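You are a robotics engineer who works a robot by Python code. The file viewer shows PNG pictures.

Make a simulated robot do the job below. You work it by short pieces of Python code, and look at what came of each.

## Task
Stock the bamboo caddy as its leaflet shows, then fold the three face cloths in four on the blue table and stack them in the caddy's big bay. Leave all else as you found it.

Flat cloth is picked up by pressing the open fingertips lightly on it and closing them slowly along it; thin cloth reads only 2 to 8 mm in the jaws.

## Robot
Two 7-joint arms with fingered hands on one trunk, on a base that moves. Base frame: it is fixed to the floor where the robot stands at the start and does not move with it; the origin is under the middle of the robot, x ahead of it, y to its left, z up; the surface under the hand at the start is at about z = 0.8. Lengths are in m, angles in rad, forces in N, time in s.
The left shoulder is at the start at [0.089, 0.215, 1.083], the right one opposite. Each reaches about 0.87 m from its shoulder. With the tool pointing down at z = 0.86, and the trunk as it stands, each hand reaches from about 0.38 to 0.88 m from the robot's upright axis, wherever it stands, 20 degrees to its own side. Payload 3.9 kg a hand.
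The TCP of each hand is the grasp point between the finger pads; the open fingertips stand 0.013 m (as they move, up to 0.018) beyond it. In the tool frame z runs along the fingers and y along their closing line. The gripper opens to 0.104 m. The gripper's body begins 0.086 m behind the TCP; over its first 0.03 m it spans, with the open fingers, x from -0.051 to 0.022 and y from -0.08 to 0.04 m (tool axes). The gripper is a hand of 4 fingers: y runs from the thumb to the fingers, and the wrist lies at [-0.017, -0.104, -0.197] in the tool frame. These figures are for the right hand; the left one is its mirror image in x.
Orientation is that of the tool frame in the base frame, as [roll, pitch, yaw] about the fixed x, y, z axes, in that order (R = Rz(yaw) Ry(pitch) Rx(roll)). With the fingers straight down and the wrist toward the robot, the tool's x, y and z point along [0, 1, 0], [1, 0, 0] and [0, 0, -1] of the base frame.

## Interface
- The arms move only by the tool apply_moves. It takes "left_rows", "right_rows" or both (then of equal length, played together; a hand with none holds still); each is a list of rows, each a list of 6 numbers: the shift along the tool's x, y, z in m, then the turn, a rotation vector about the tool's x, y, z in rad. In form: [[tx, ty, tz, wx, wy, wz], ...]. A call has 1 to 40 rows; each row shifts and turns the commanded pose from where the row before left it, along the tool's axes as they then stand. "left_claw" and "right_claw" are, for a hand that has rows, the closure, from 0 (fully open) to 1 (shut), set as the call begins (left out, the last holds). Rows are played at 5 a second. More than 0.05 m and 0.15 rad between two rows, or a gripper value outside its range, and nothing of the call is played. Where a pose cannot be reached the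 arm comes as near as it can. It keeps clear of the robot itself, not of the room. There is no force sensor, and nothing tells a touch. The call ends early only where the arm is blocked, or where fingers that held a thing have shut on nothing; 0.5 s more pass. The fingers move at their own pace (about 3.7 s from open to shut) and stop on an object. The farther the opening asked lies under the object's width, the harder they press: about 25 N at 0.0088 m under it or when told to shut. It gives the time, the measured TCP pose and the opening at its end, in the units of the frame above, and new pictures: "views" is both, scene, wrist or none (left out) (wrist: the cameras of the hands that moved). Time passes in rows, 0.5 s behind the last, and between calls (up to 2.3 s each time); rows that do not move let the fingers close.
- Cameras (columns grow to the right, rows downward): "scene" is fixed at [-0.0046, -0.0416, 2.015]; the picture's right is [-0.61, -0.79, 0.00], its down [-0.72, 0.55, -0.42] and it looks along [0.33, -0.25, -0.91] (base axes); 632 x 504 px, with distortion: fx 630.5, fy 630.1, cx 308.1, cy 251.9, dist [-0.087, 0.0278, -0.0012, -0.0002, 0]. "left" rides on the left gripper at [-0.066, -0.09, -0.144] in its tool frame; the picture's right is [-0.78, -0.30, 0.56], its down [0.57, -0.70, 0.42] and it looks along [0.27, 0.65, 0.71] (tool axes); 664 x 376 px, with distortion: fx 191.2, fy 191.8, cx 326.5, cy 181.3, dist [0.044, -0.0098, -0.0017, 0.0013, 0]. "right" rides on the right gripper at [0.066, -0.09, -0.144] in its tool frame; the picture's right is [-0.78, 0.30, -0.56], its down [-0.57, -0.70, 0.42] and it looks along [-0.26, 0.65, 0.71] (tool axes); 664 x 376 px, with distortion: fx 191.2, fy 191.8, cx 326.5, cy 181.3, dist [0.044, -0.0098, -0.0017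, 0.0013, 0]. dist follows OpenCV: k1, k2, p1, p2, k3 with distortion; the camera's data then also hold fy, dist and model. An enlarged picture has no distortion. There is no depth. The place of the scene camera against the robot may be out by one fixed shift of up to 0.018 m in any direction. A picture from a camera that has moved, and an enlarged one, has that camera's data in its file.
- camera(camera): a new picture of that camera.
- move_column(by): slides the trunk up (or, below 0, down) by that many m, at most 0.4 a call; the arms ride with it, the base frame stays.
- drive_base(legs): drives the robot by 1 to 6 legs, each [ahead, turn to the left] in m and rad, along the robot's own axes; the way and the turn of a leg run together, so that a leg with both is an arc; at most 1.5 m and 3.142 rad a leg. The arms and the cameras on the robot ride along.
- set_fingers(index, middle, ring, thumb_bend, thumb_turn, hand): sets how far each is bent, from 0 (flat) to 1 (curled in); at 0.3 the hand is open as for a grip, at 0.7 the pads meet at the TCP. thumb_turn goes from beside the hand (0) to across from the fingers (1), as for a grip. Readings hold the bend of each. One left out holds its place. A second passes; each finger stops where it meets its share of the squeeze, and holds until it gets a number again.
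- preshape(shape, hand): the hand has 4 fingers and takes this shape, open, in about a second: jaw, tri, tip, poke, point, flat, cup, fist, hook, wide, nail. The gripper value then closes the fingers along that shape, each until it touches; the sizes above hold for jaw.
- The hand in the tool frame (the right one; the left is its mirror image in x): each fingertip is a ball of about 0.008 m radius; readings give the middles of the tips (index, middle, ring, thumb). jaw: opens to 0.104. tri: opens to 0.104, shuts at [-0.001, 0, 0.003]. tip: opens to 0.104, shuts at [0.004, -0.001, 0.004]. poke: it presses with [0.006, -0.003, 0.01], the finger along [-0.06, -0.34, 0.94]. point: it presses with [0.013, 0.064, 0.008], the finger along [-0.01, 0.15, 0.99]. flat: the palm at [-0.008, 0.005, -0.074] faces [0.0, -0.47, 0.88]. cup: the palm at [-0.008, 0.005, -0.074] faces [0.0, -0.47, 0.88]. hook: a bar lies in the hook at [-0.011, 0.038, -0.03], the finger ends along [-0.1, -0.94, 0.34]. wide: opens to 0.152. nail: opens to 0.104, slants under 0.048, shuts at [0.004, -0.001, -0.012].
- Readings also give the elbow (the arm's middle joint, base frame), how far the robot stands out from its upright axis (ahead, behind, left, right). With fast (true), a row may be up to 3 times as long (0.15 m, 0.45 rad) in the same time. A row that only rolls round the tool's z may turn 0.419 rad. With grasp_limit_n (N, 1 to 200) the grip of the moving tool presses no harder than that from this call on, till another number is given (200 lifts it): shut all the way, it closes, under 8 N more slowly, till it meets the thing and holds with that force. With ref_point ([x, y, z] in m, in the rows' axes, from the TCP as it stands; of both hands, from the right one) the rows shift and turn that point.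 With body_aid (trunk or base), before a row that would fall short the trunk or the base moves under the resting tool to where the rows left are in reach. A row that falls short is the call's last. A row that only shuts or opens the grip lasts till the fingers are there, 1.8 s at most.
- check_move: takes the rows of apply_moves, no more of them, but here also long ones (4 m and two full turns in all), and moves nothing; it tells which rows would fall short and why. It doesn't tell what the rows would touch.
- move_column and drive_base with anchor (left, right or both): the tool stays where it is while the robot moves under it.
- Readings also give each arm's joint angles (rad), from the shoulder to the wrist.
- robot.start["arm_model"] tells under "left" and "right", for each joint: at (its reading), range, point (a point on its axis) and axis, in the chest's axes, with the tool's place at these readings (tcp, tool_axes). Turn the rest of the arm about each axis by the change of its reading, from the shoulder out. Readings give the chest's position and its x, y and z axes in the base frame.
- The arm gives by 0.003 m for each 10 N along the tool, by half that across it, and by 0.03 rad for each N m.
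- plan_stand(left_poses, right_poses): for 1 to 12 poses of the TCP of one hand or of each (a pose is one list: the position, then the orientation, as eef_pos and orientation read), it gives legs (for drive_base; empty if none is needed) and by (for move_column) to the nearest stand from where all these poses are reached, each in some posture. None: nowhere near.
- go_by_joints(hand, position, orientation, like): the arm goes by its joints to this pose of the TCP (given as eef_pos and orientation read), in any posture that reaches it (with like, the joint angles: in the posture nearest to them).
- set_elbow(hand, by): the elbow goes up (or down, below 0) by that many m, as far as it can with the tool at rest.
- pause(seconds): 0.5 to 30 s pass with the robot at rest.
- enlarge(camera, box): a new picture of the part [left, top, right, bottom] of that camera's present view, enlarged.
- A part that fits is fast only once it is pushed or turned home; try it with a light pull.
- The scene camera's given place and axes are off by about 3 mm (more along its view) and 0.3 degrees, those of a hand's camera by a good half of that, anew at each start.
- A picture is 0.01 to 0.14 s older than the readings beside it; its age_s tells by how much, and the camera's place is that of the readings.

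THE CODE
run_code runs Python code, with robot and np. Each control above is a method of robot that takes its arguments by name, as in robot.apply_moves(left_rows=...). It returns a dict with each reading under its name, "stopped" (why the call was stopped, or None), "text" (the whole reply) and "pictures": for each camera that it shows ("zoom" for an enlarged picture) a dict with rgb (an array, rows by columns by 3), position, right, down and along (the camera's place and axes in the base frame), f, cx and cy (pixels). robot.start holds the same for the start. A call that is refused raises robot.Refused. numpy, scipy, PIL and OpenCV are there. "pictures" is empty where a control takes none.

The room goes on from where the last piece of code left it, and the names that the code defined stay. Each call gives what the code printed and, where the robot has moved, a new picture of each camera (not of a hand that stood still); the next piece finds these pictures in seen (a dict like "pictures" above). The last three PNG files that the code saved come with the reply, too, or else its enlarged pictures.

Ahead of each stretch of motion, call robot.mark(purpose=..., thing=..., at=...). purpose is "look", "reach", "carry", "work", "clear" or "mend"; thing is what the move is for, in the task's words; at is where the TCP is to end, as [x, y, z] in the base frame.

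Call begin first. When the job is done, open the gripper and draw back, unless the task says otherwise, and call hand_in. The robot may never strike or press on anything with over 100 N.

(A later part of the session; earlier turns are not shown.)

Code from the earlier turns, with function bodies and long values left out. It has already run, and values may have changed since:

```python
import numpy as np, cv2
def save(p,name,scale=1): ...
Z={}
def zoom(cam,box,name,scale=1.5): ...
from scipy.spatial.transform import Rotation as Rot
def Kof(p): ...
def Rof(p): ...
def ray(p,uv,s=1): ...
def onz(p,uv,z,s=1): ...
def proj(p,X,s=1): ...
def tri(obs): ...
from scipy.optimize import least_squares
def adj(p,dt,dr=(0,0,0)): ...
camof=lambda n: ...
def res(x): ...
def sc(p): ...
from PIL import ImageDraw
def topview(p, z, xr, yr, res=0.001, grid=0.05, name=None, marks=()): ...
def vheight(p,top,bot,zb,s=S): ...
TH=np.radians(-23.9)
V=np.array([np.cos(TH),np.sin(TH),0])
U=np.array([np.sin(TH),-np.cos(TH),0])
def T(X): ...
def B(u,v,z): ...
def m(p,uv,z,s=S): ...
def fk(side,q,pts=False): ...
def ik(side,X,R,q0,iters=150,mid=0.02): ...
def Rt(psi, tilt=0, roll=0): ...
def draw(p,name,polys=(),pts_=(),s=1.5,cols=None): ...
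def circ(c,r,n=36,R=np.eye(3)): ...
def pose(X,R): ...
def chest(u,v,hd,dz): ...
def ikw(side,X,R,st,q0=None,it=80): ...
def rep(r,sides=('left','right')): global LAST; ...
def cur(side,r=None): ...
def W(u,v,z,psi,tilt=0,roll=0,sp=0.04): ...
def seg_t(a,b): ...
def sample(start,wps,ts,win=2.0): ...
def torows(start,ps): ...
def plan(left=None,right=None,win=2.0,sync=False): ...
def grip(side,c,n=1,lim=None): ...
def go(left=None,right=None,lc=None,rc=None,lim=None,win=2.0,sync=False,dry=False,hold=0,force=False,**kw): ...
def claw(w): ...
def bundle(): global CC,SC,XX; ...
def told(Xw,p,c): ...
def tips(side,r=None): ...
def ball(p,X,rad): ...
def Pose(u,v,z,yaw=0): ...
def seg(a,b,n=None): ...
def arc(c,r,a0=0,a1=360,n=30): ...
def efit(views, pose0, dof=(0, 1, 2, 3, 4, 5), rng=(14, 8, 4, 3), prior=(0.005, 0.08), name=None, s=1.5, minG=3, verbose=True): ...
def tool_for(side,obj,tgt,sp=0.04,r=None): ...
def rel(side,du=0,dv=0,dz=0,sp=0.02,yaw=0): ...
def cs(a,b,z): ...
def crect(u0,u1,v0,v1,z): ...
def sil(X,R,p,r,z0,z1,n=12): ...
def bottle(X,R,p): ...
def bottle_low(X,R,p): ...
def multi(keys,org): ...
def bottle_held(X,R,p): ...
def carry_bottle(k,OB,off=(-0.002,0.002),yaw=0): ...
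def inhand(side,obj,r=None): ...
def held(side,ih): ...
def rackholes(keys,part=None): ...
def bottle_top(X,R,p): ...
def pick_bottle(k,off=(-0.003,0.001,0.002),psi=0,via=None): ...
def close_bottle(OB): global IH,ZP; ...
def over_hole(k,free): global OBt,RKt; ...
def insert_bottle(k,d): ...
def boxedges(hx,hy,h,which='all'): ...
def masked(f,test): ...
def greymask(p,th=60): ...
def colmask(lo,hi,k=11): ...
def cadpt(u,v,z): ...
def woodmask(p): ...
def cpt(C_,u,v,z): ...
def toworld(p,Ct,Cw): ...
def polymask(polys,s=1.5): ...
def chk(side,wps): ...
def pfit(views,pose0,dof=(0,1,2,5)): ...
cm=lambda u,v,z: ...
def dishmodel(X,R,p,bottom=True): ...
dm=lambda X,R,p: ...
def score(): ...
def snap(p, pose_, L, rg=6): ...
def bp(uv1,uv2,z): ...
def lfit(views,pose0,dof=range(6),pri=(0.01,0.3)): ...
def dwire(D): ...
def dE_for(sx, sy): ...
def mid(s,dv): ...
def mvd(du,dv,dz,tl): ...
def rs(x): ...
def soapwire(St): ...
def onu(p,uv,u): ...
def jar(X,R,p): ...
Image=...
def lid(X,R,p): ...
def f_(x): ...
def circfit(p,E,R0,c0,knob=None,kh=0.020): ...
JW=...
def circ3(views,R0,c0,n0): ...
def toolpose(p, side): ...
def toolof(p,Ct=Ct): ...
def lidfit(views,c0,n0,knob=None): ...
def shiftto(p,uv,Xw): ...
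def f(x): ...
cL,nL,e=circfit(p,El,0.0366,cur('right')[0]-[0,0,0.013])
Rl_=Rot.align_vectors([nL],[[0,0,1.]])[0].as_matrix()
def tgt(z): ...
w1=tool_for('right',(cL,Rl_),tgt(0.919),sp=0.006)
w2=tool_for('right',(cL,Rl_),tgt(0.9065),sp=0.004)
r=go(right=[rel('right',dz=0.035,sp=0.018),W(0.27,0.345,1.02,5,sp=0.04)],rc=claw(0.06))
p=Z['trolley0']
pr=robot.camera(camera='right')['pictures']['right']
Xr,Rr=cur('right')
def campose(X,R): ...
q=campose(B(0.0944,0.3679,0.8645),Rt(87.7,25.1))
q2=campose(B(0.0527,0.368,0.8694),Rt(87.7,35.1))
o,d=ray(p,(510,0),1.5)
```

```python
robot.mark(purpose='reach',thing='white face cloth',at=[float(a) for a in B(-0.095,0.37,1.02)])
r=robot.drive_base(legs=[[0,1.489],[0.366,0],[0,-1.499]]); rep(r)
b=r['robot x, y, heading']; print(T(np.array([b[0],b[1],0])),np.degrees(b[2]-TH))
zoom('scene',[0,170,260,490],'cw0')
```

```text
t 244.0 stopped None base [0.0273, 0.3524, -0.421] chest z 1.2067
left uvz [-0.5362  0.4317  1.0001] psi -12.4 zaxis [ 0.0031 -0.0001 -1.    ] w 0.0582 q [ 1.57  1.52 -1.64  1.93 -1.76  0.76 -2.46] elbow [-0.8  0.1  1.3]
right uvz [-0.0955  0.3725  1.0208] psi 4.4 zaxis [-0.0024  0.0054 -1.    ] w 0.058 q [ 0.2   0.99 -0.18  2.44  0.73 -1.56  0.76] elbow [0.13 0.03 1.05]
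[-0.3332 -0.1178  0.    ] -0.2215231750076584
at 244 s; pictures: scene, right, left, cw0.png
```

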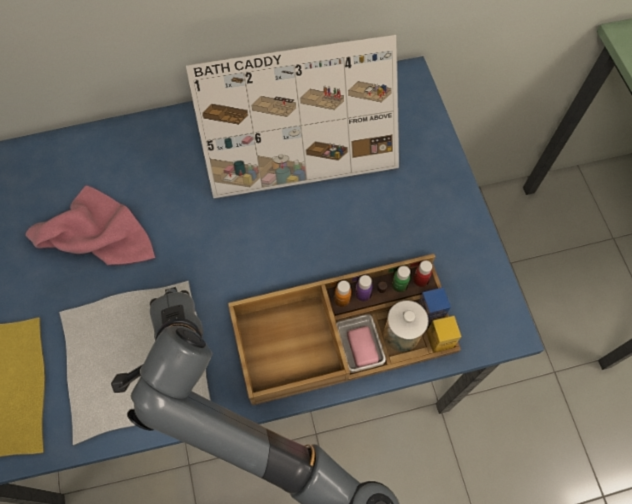

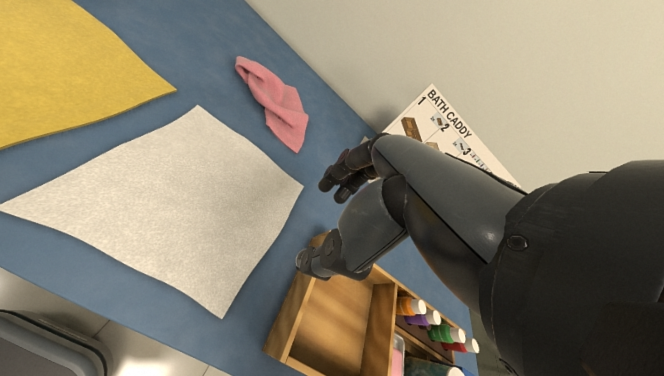

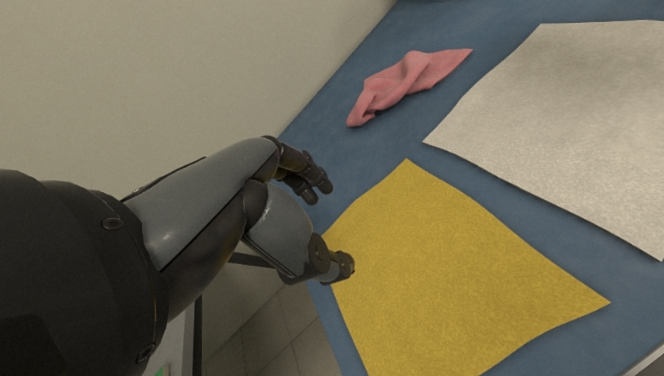

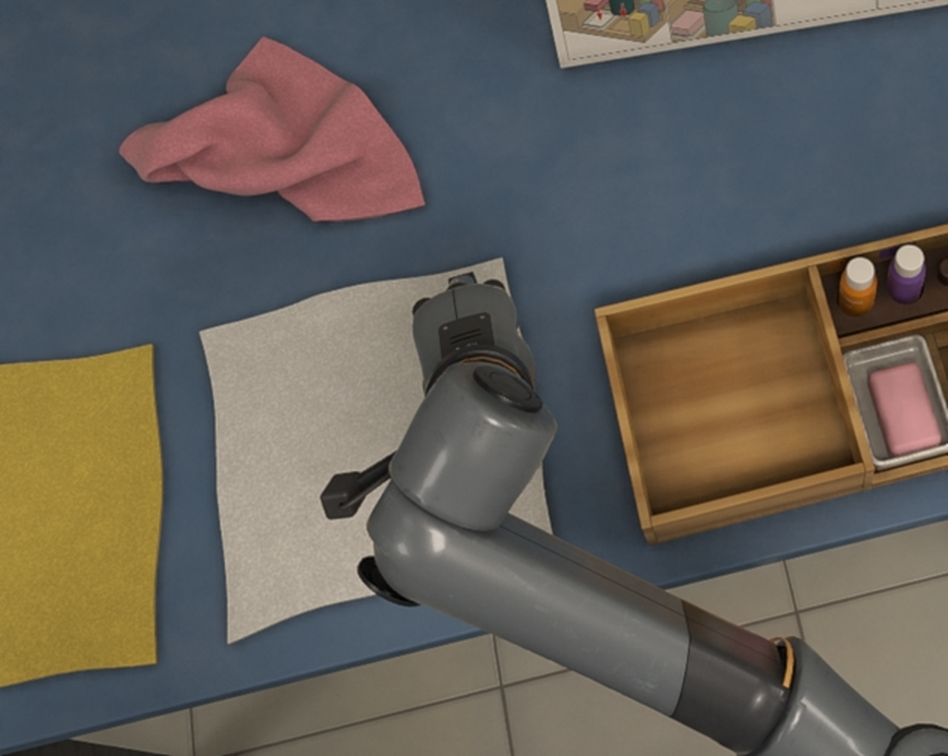

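```python
def tv(p,ur,vr,z=0.809,res=0.0006,grid=0.05,marks=(),lab=''):
    us=np.arange(ur[0],ur[1],res); vs=np.arange(vr[1],vr[0],-res); UU,VV=np.meshgrid(us,vs)
    P=UU.ravel()[:,None]*U+VV.ravel()[:,None]*V+np.array([0,0,z])
    front=((P-np.array(p['position']))@np.array(p['along']))/np.linalg.norm(P-np.array(p['position']),axis=1)>0.3
    u=proj(p,P); u[~front]=-100; u=u.reshape(*UU.shape,2).astype(np.float32)
    im=cv2.remap(p['rgb'],u[...,0],u[...,1],cv2.INTER_CUBIC)
    I=Image.fromarray(im).convert('RGBA'); O=Image.new('RGBA',I.size,(0,0,0,0)); D=ImageDraw.Draw(O)
    if grid:
        for x in np.arange(np.ceil(ur[0]/grid)*grid,ur[1],grid):
            c=(x-ur[0])/res; D.line([(c,0),(c,I.height)],fill=(0,255,255,70)); D.text((c+2,2),'%.2f'%x,fill=(255,80,80,255))
        for y in np.arange(np.ceil(vr[0]/grid)*grid,vr[1],grid):
            r_=(vr[1]-y)/res; D.line([(0,r_),(I.width,r_)],fill=(0,255,255,70)); D.text((2,r_),'%.2f'%y,fill=(255,80,80,255))
    for k in marks:
        c=(k[0]-ur[0])/res; r_=(vr[1]-k[1])/res; D.ellipse([c-3,r_-3,c+3,r_+3],outline=(255,0,0,255))
    D.text((I.width/2,I.height-14),lab,fill=(255,255,255,255))
    return Image.alpha_composite(I,O).convert('RGB'),im
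def side_by_side(ims,name):
    I=Image.new('RGB',(sum(o.width for o in ims)+4*(len(ims)-1),max(o.height for o in ims))); x=0
    for o in ims: I.paste(o,(x,0)); x+=o.width+4
    I.save(name)
def shot(cam,box=None):
    p=robot.enlarge(camera=cam,box=box)['pictures']['zoom'] if box else robot.camera(camera=cam)['pictures'][cam]
    return sc(p) if cam=='scene' else p
pS=sc(Z['cw0']); pR=shot('right'); pL=shot('left')
side_by_side([tv(p,(-0.42,-0.03),(0.24,0.62),res=0.0008,lab=l)[0] for p,l in((pS,'scene'),(pR,'right'),(pL,'left'))],'a.png')
for nm,s_,r_,l_ in(('far left',(200,331),(197,104),(423,141)),('far right',(501,258),(304,187),(540,24)),('near left',(228,642),(-1,209),None),('near right',(553,535),(222,319),None)):
    print(nm,'scene',m(pS,s_,0.809)[:2],'right',m(pR,r_,0.809,1)[:2],'left',m(pL,l_,0.809,1)[:2] if l_ else None)
zoom('scene',[370,285,445,360],'lidok')
```

```text
far left scene [-0.3495  0.5511] right [-0.3601  0.5475] left [-0.3498  0.5442]
far right scene [-0.0833  0.557 ] right [-0.0884  0.5513] left [-0.0841  0.5508]
near left scene [-0.3465  0.2816] right [-0.3504  0.2762] left None
near right scene [-0.08    0.3042] right [-0.0856  0.2829] left None
at 244 s; pictures: a.png, lidok.png
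```

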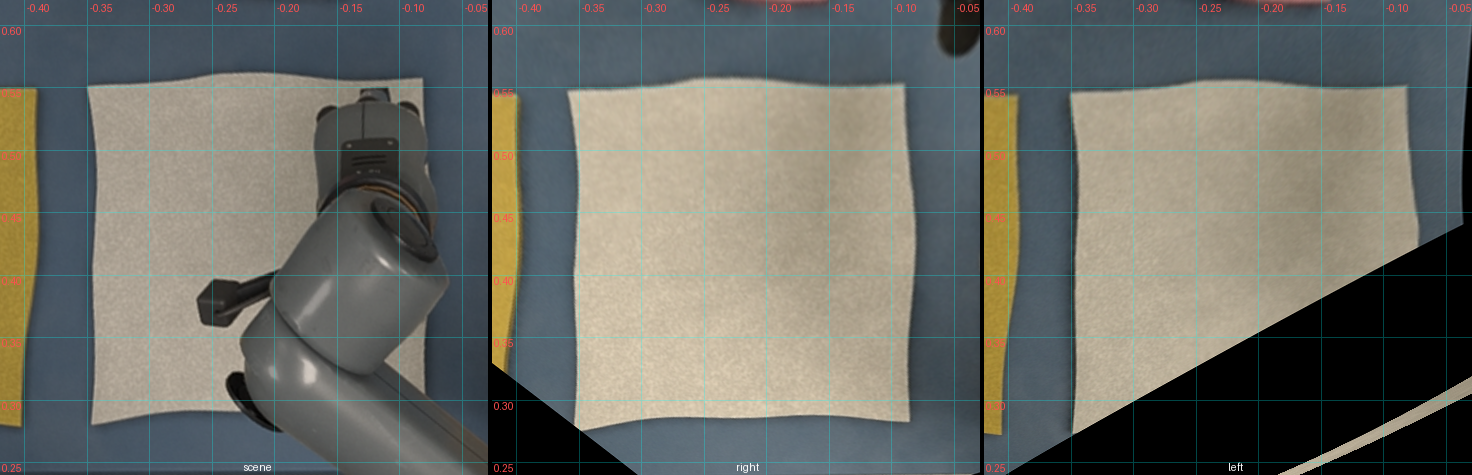

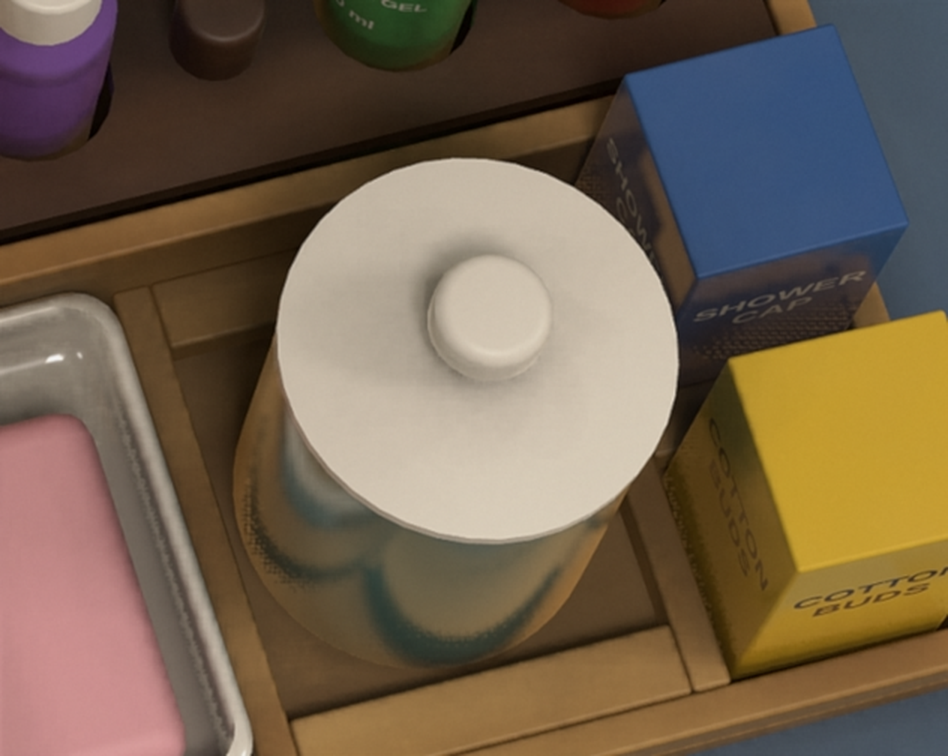

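```python
p=sc(Z['lidok']); El=[(470,158),(400,171),(330,213),(287,280),(278,345),(297,420),(350,490),(425,530),(495,538),(570,521),(640,465),(676,385),(670,305),(625,228),(550,173)]
P=np.array([m(p,e,0.906) for e in El])[:,:2]; so=least_squares(lambda x:np.linalg.norm(P-x[:2],axis=1)-x[2],[0.307,0.34,0.036]); print('lid',np.round(so.x,4),'knob',m(p,(491,311),0.927),'jar',T(JW[0]))
robot.mark(purpose='reach',thing='white face cloth',at=[float(a) for a in B(-0.1145,0.514,0.818)])
r=go(left=[W(-0.345,0.50,0.875,-5,1.5,sp=0.045),W(-0.324,0.509,0.84,-3,1.5,sp=0.03),W(-0.324,0.509,0.818,-3,1.5,sp=0.009)],
     right=[W(-0.113,0.50,0.875,3,1.5,sp=0.045),W(-0.1145,0.514,0.84,3,1.5,sp=0.03),W(-0.1145,0.514,0.818,3,1.5,sp=0.009)],lc=claw(0.044),rc=claw(0.044),lim=200,sync=True)
print(r['left_fingertips'],r['right_fingertips']); print(T(tips('left')),T(tips('right')))
zoom('right',[260,160,400,290],'a1'); zoom('left',[264,160,404,290],'a2')
```

```text
lid [0.3081 0.343  0.0365] knob [0.3075 0.3427 0.927 ] jar [0.3084 0.3436 0.813 ]
11 rows t 246.8 stopped None base [0.0273, 0.3524, -0.419] chest z 1.2052
left uvz [-0.3241  0.509   0.8176] psi -3.1 zaxis [ 0.0012  0.0226 -0.9997] w 0.0436 q [ 1.4   0.54 -1.65  1.26 -2.25  0.86 -1.8 ] elbow [-0.6   0.25  1.18]
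right uvz [-0.1149  0.5142  0.818 ] psi 3.0 zaxis [ 0.0007  0.0247 -0.9997] w 0.044 q [ 0.4   0.69 -0.62  1.66  0.38 -1.04  0.7 ] elbow [0.05 0.09 1.  ]
[[-0.0096, 0.0294, 0.0043], [0.0117, 0.0303, 0.0039], [0.0297, -0.0065, -0.0546], [-0.0002, -0.0309, 0.0034]] [[0.0089, 0.03, 0.0045], [-0.0109, 0.029, 0.0029], [-0.03, -0.007, -0.0535], [-0.0002, -0.0296, 0.0021]]
[[-0.313   0.538   0.814 ]
 [-0.3342  0.54    0.8144]
 [-0.3542  0.5029  0.872 ]
 [-0.3256  0.4783  0.8135]] [[-0.1253  0.5438  0.8142]
 [-0.1055  0.5438  0.8158]
 [-0.0846  0.5075  0.8714]
 [-0.1131  0.4848  0.8152]]
at 247 s; pictures: scene, right, left, a1.png, a2.png
```

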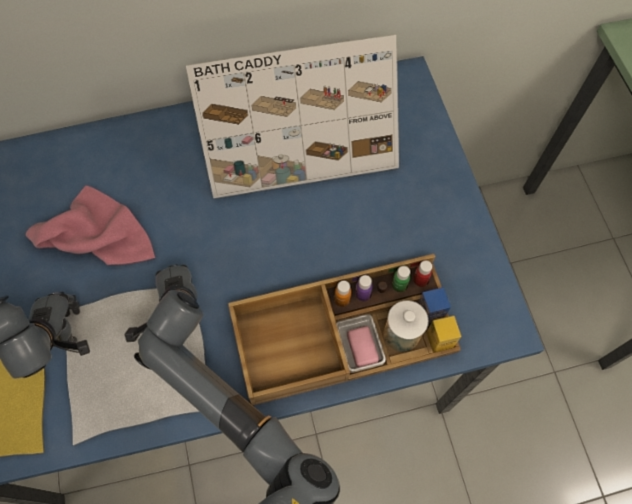

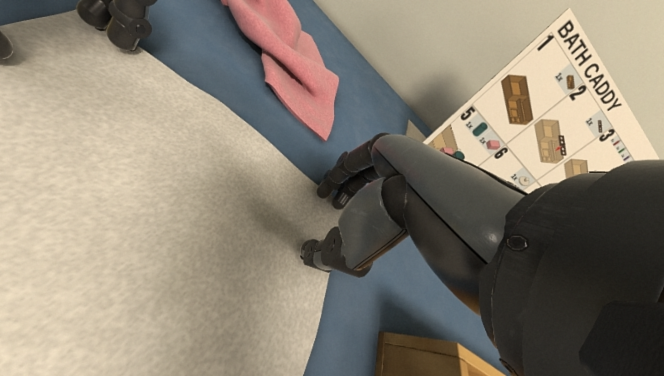

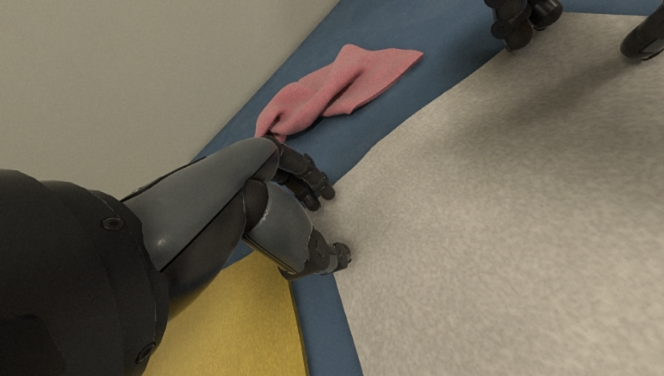

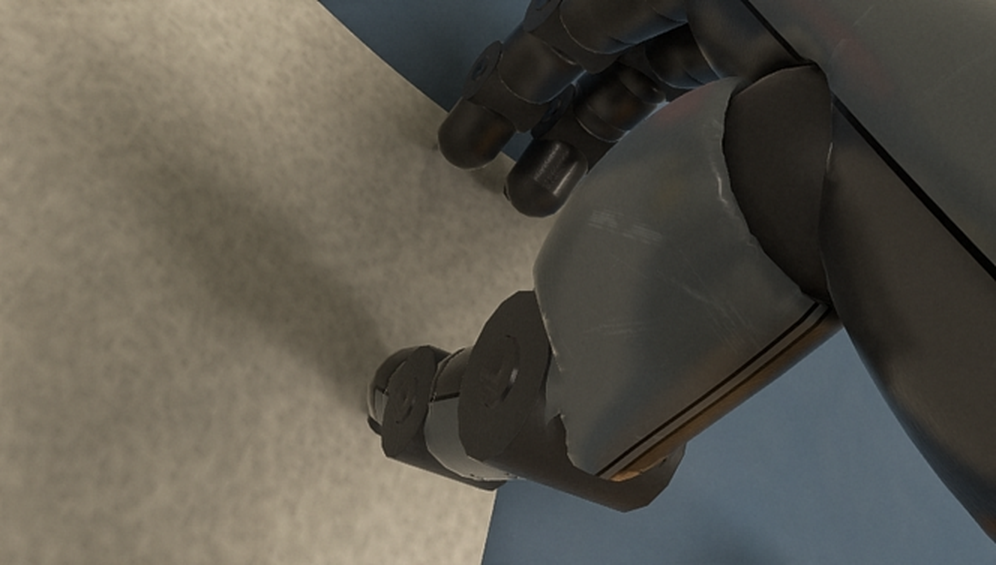

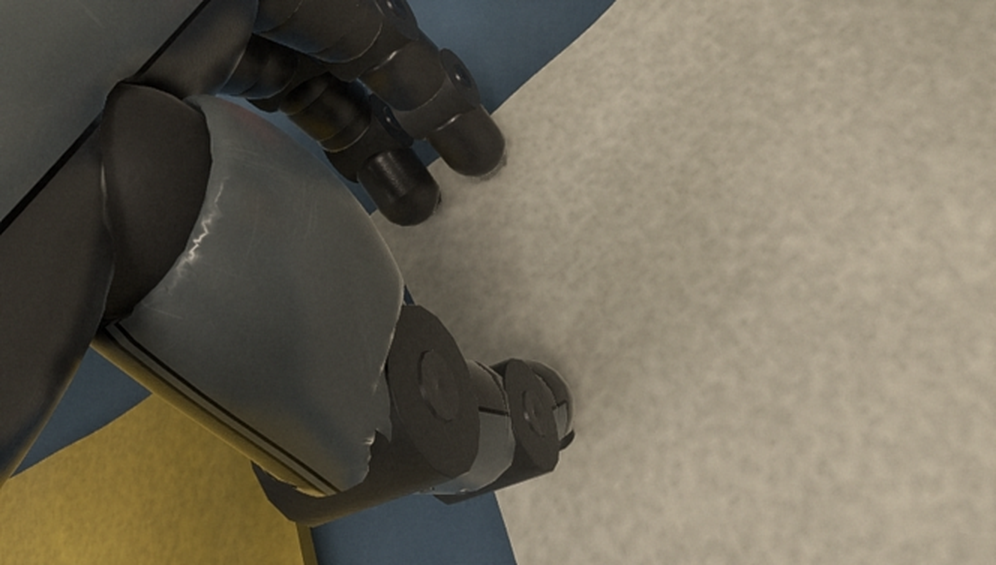

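```python
zoom('right',[0,0,170,96],'a1'); zoom('left',[480,0,664,104],'a2')
```

```text
at 247 s; pictures: a1.png, a2.png
```

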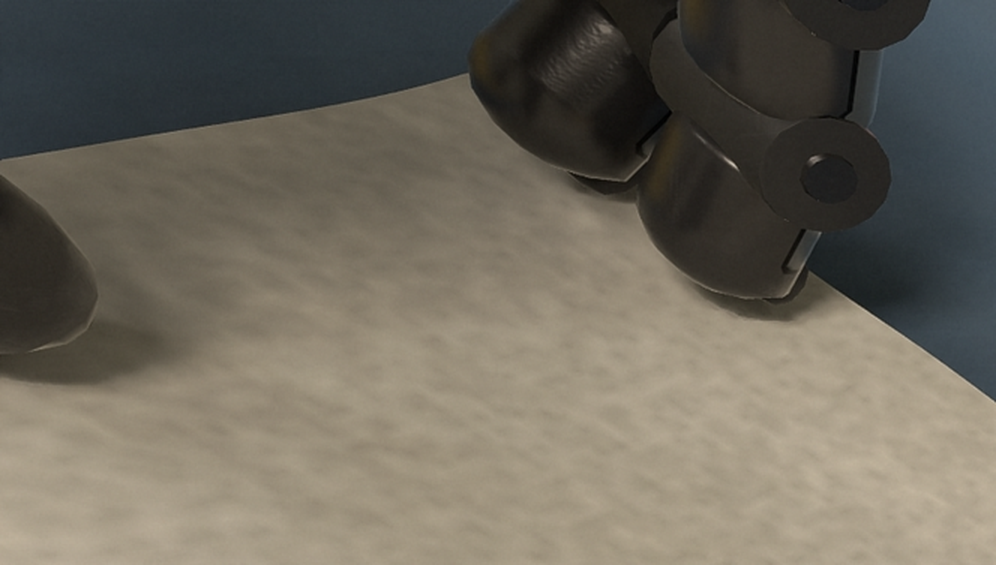

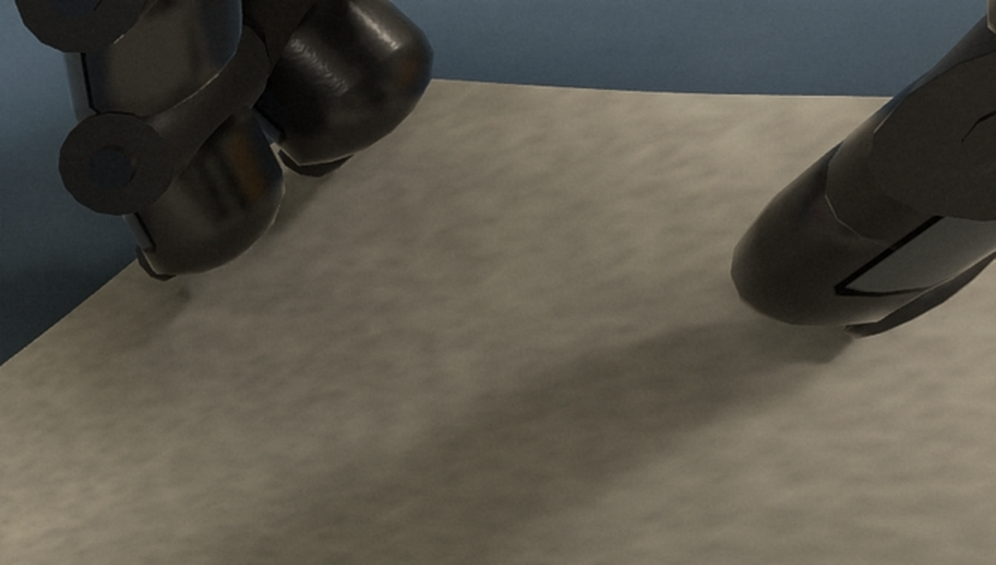

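```python
r=go(left=[rel('left',dz=-0.0036,sp=0.004)],right=[rel('right',dz=-0.0042,sp=0.004)],win=1.0)
print(r['left_fingertips'],r['right_fingertips'])
zoom('right',[0,0,170,96],'a1'); zoom('left',[480,0,664,104],'a2')
```

```text
2 rows t 247.7 stopped None base [0.0273, 0.3524, -0.419] chest z 1.2052
left uvz [-0.3239  0.5091  0.8153] psi -3.1 zaxis [ 0.0012  0.0226 -0.9997] w 0.0438 q [ 1.4   0.53 -1.65  1.25 -2.25  0.86 -1.8 ] elbow [-0.6   0.25  1.18]
right uvz [-0.1149  0.5135  0.8149] psi 3.0 zaxis [ 0.0007  0.0247 -0.9997] w 0.044 q [ 0.4   0.69 -0.62  1.66  0.37 -1.04  0.7 ] elbow [0.05 0.09 1.  ]
[[-0.0096, 0.0294, 0.0043], [0.0112, 0.0287, 0.0044], [0.0297, -0.0065, -0.0546], [-0.0002, -0.0309, 0.0034]] [[0.0089, 0.03, 0.0045], [-0.0109, 0.029, 0.0029], [-0.03, -0.007, -0.0535], [-0.0002, -0.0296, 0.0021]]
at 248 s; pictures: scene, right, a1.png, a2.png
```

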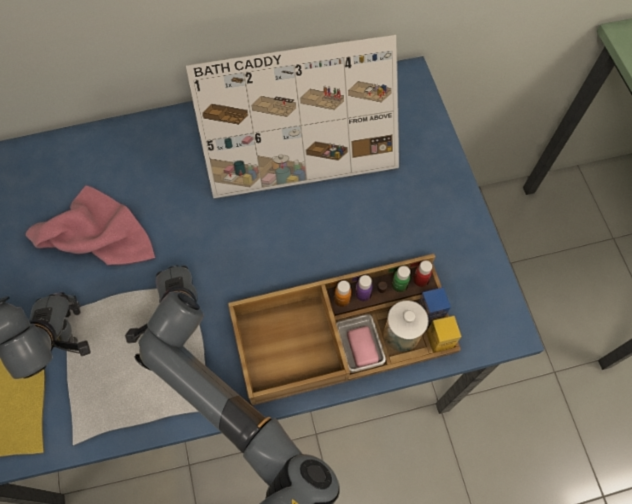

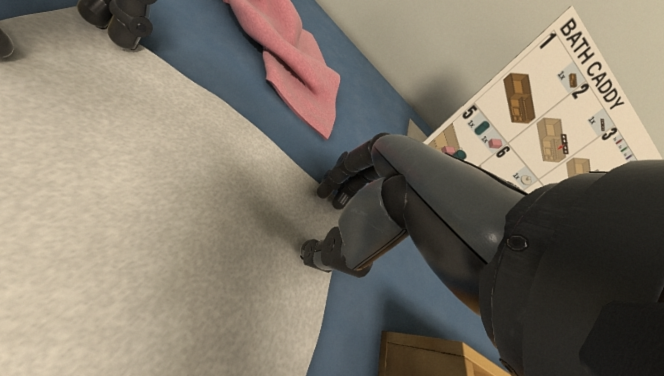

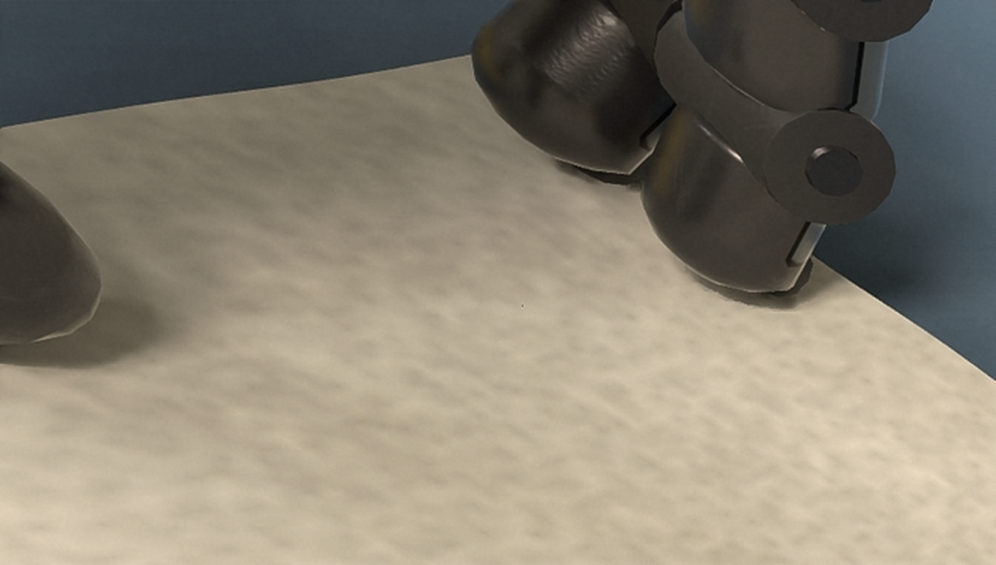

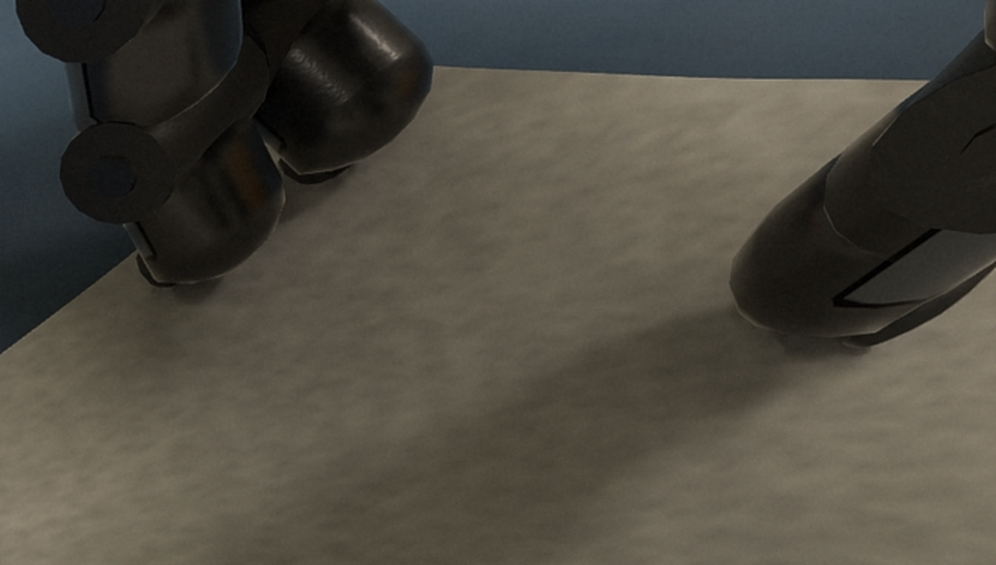

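```python
rows=[[0,0,0.001,0,0,0]]+[[0.]*6]*8
r=robot.apply_moves(left_rows=rows,right_rows=rows,left_claw=1.0,right_claw=1.0); rep(r)
print(r['left_fingertips'],r['right_fingertips'])
zoom('right',[0,0,170,96],'a1'); zoom('left',[480,0,664,104],'a2')
```

```text
t 250.0 stopped None base [0.0273, 0.3524, -0.419] chest z 1.2052
left uvz [-0.3231  0.5082  0.8162] psi -3.1 zaxis [ 0.0033  0.0244 -0.9997] w 0.0 q [ 1.4   0.53 -1.65  1.25 -2.25  0.86 -1.8 ] elbow [-0.6   0.25  1.18]
right uvz [-0.116   0.5134  0.8174] psi 3.0 zaxis [-0.0015  0.0295 -0.9996] w 0.0 q [ 0.4   0.69 -0.62  1.66  0.37 -1.04  0.7 ] elbow [0.05 0.09 1.  ]
[[-0.0069, 0.0037, 0.0043], [0.0111, 0.0042, 0.0042], [0.0295, -0.0069, -0.0562], [0.0011, -0.0139, 0.0033]] [[0.0065, 0.0029, 0.0041], [-0.0111, 0.0046, 0.0036], [-0.0291, -0.0074, -0.0554], [-0.0014, -0.012, 0.0039]]
at 250 s; pictures: scene, right, left, a1.png, a2.png
```

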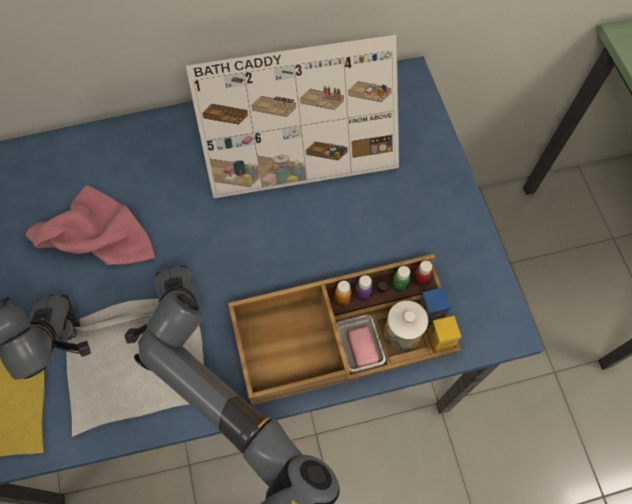

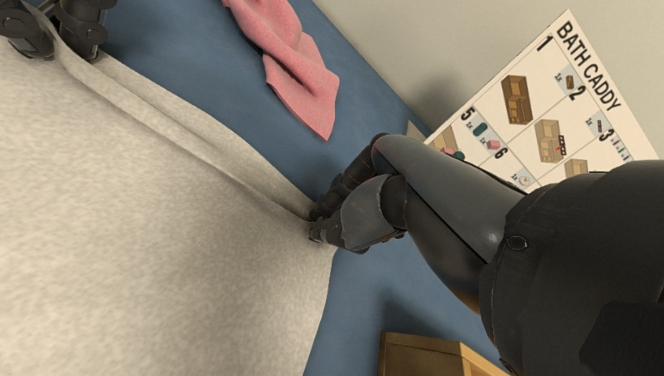

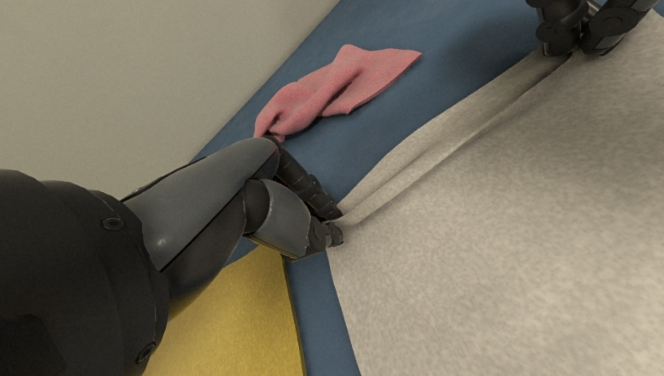

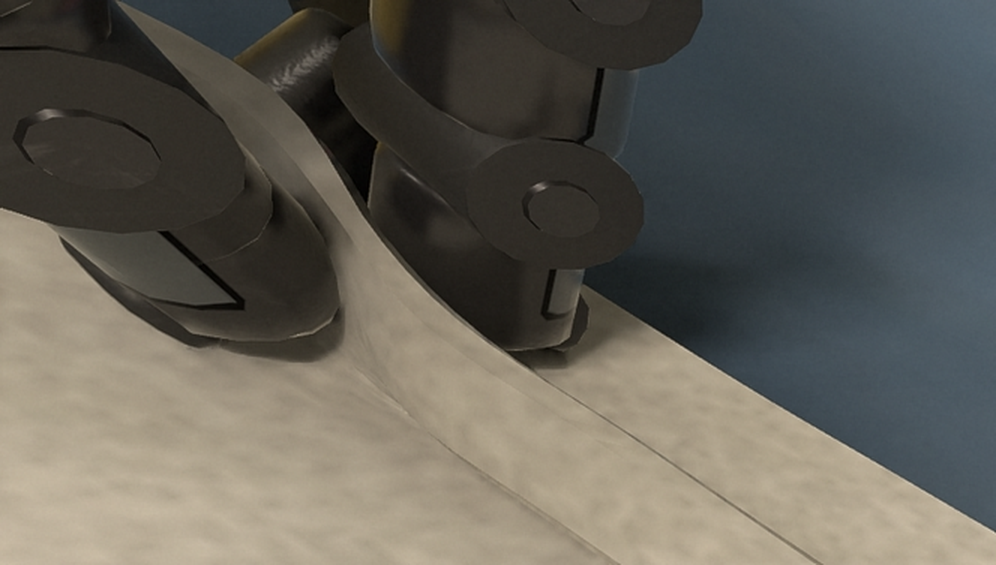

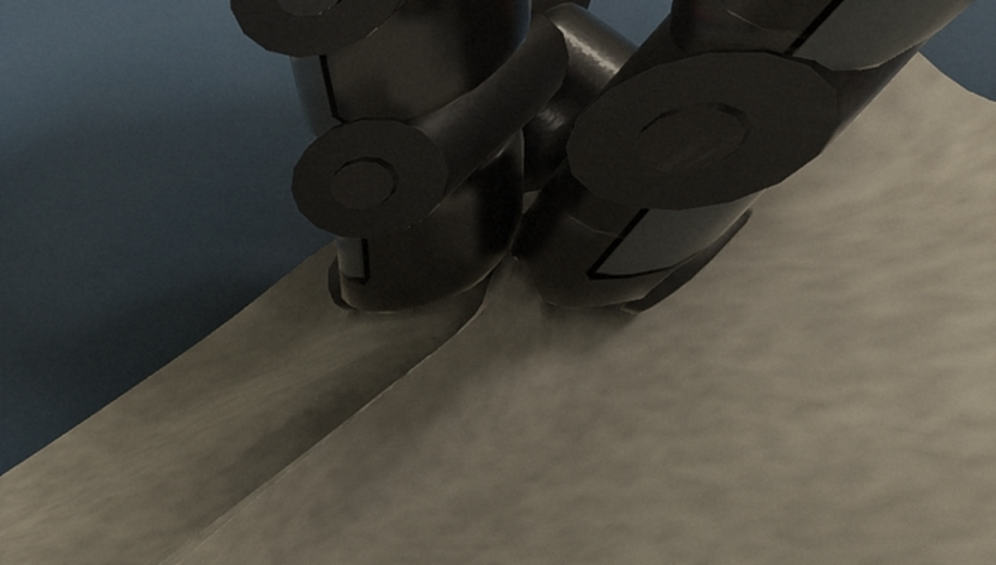

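```python
zoom('right',[270,180,370,270],'a1'); zoom('left',[294,180,394,270],'a2'); zoom('scene',[50,265,220,370],'a3')
```

```text
at 250 s; pictures: a1.png, a2.png, a3.png
```

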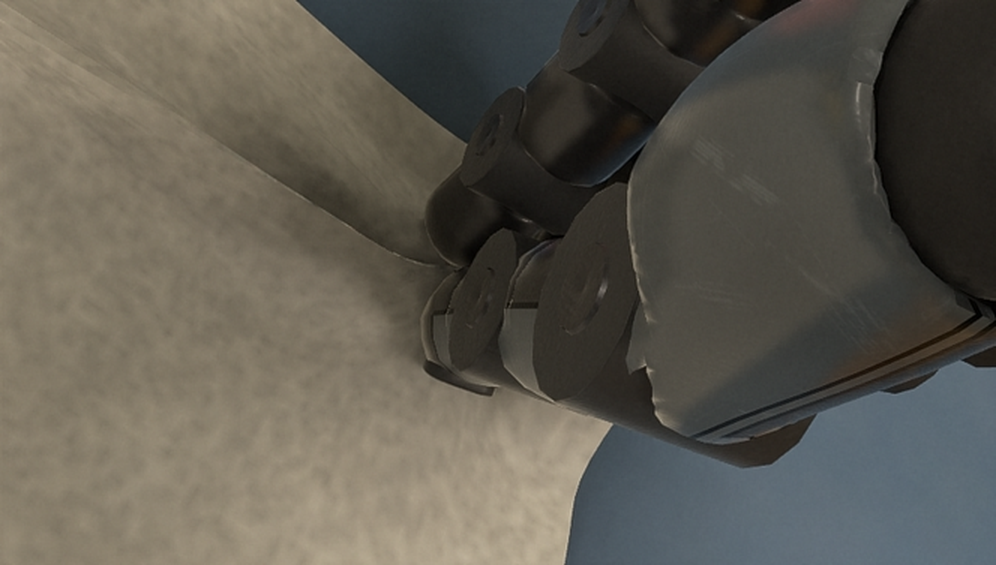

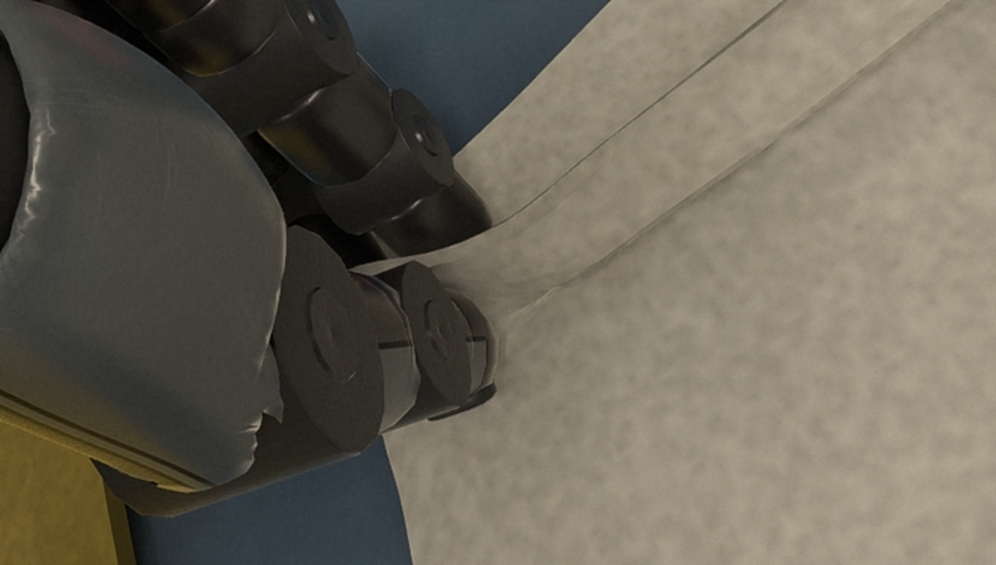

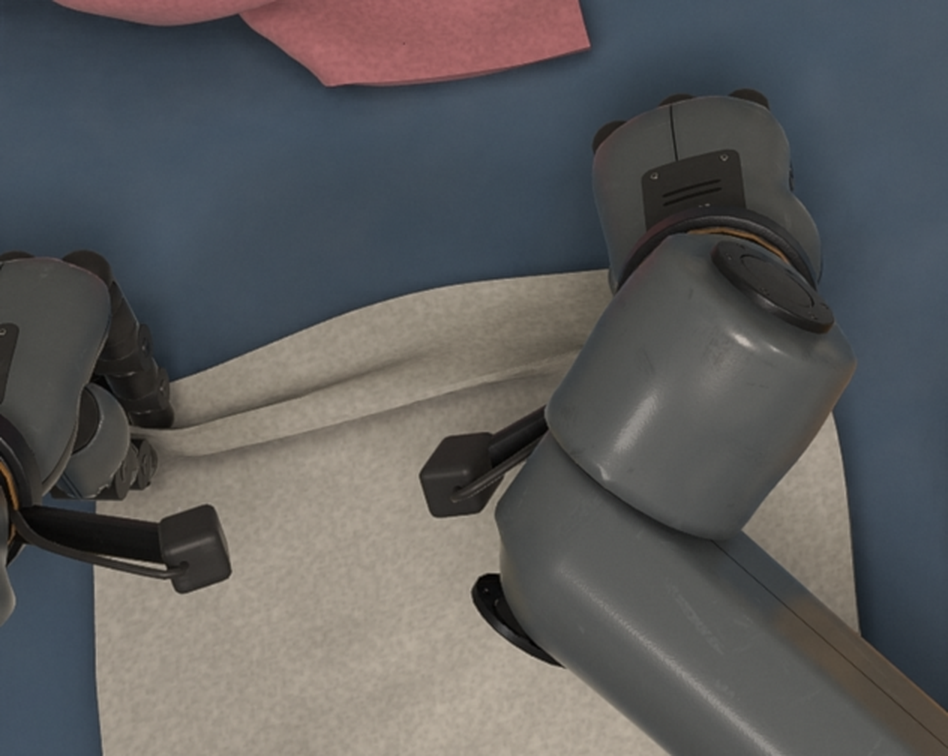

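```python
robot.mark(purpose='work',thing='white face cloth',at=[float(a) for a in B(-0.115,0.475,0.872)])
r=go(left=[W(-0.323,0.503,0.84,-3,3,sp=0.012),W(-0.323,0.47,0.872,-3,10,sp=0.018)],right=[W(-0.116,0.508,0.84,3,3,sp=0.012),W(-0.116,0.475,0.872,3,10,sp=0.018)],sync=True)
print(r['left_fingertips'],r['right_fingertips'])
zoom('right',[0,0,170,120],'a1'); zoom('left',[480,0,664,130],'a2'); zoom('scene',[50,265,220,370],'a3')
```

```text
7 rows t 251.9 stopped None base [0.0273, 0.3524, -0.419] chest z 1.2059
left uvz [-0.3236  0.4708  0.8697] psi -2.8 zaxis [ 0.0047  0.1766 -0.9843] w 0.0 q [ 1.49  0.66 -1.66  1.63 -2.48  1.04 -1.5 ] elbow [-0.63  0.25  1.22]
right uvz [-0.1145  0.4759  0.868 ] psi 2.9 zaxis [-0.0085  0.1686 -0.9857] w 0.0 q [ 0.23  0.78 -0.55  1.95  0.23 -1.04  0.8 ] elbow [0.08 0.04 1.  ]
[[-0.0069, 0.004, 0.0038], [0.0112, 0.0044, 0.0052], [0.0297, -0.0034, -0.0639], [0.0011, -0.0128, 0.0043]] [[0.0063, 0.002, 0.004], [-0.0108, 0.0027, 0.0045], [-0.0294, -0.0054, -0.0647], [-0.0011, -0.0103, 0.0041]]
at 252 s; pictures: scene, right, left, a1.png, a2.png, a3.png
```

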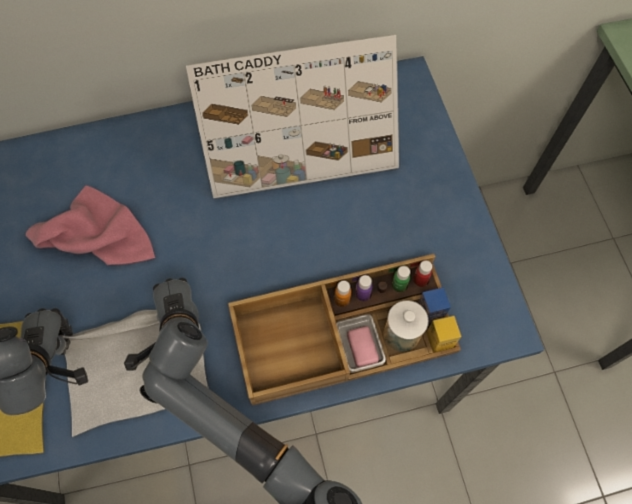

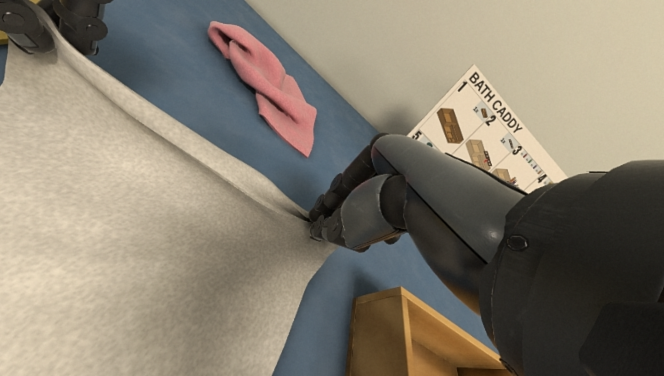

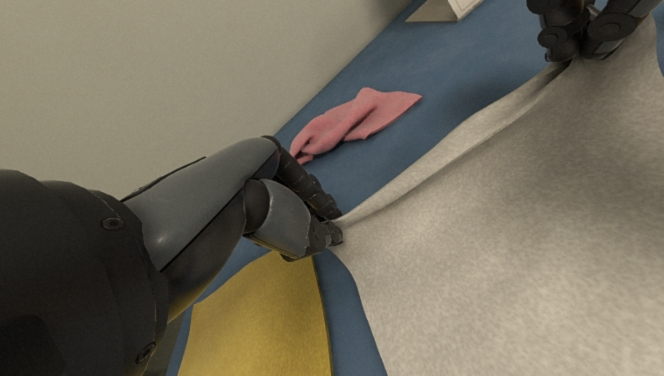

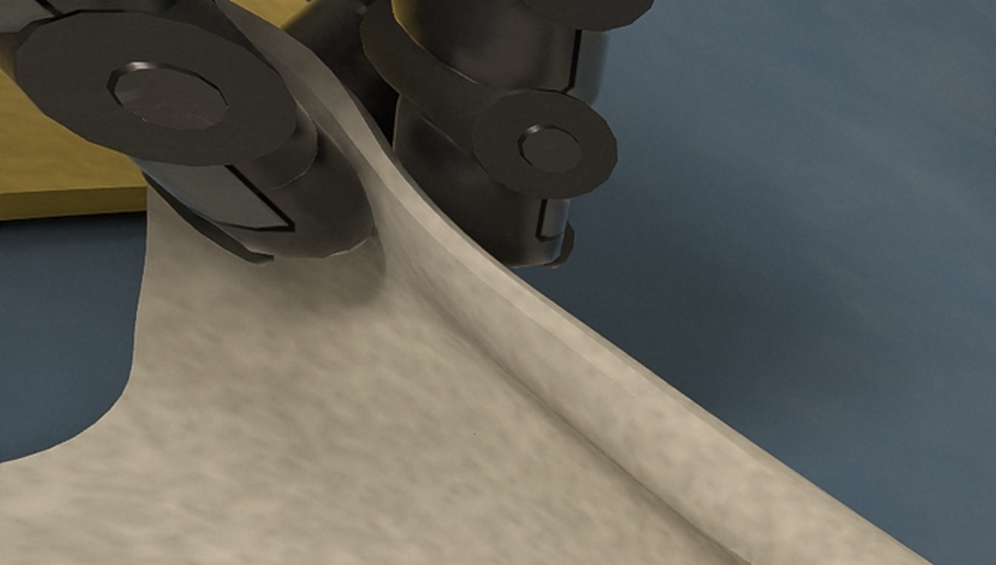

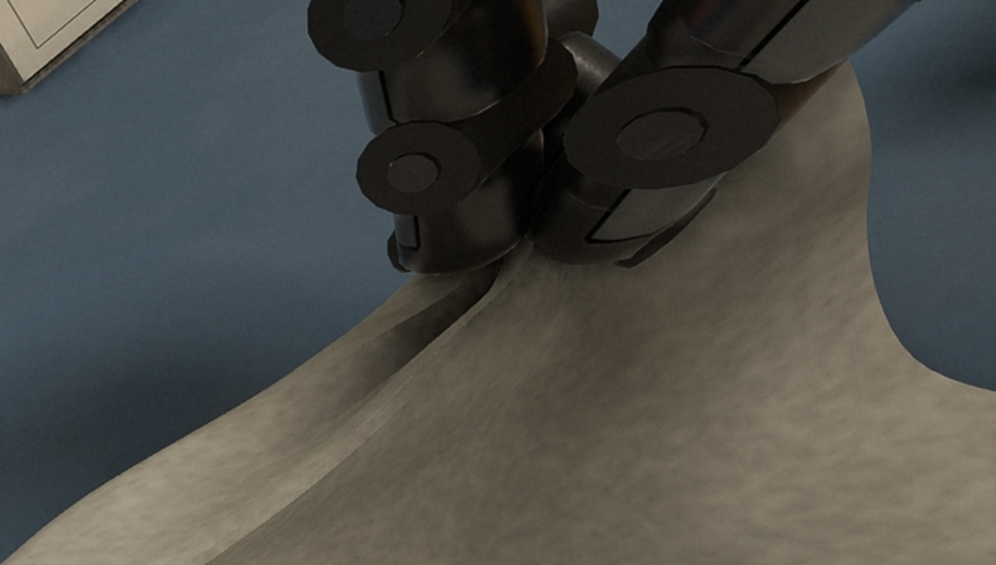

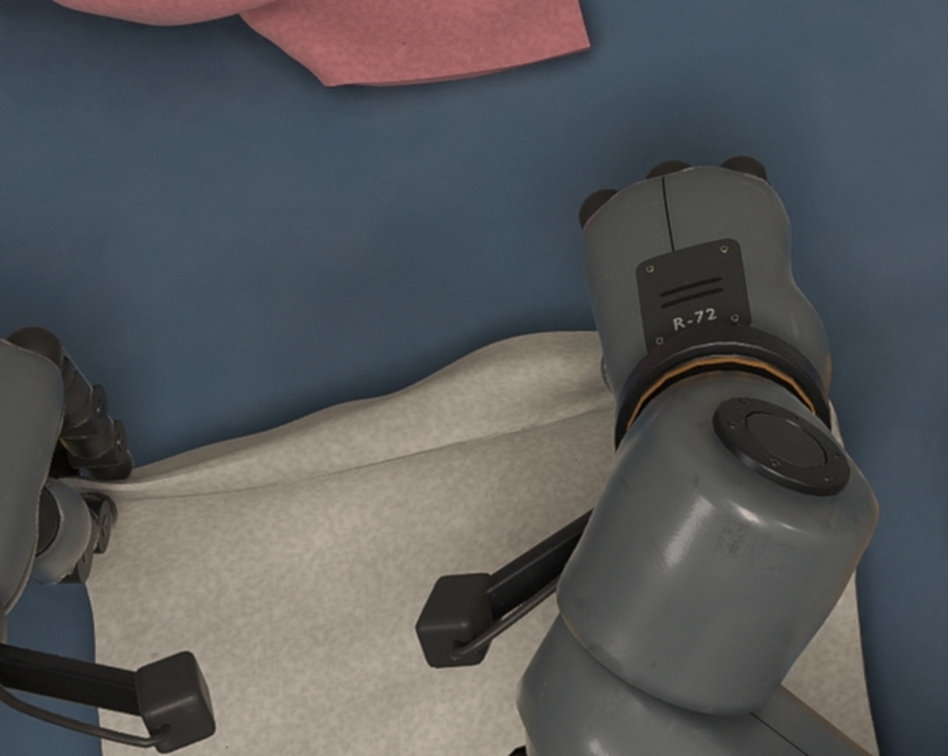

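```python
pS=shot('scene',[0,230,260,470]); pR=shot('right'); pL=shot('left')
side_by_side([tv(p,(-0.42,-0.03),(0.24,0.62),z=0.807,res=0.0008,lab=l)[0] for p,l in((pS,'scene'),(pR,'right'),(pL,'left'))],'a.png')
zoom('right',[200,120,380,300],'a1'); zoom('left',[300,110,480,290],'a2')
```

```text
at 252 s; pictures: a.png, a1.png, a2.png
```

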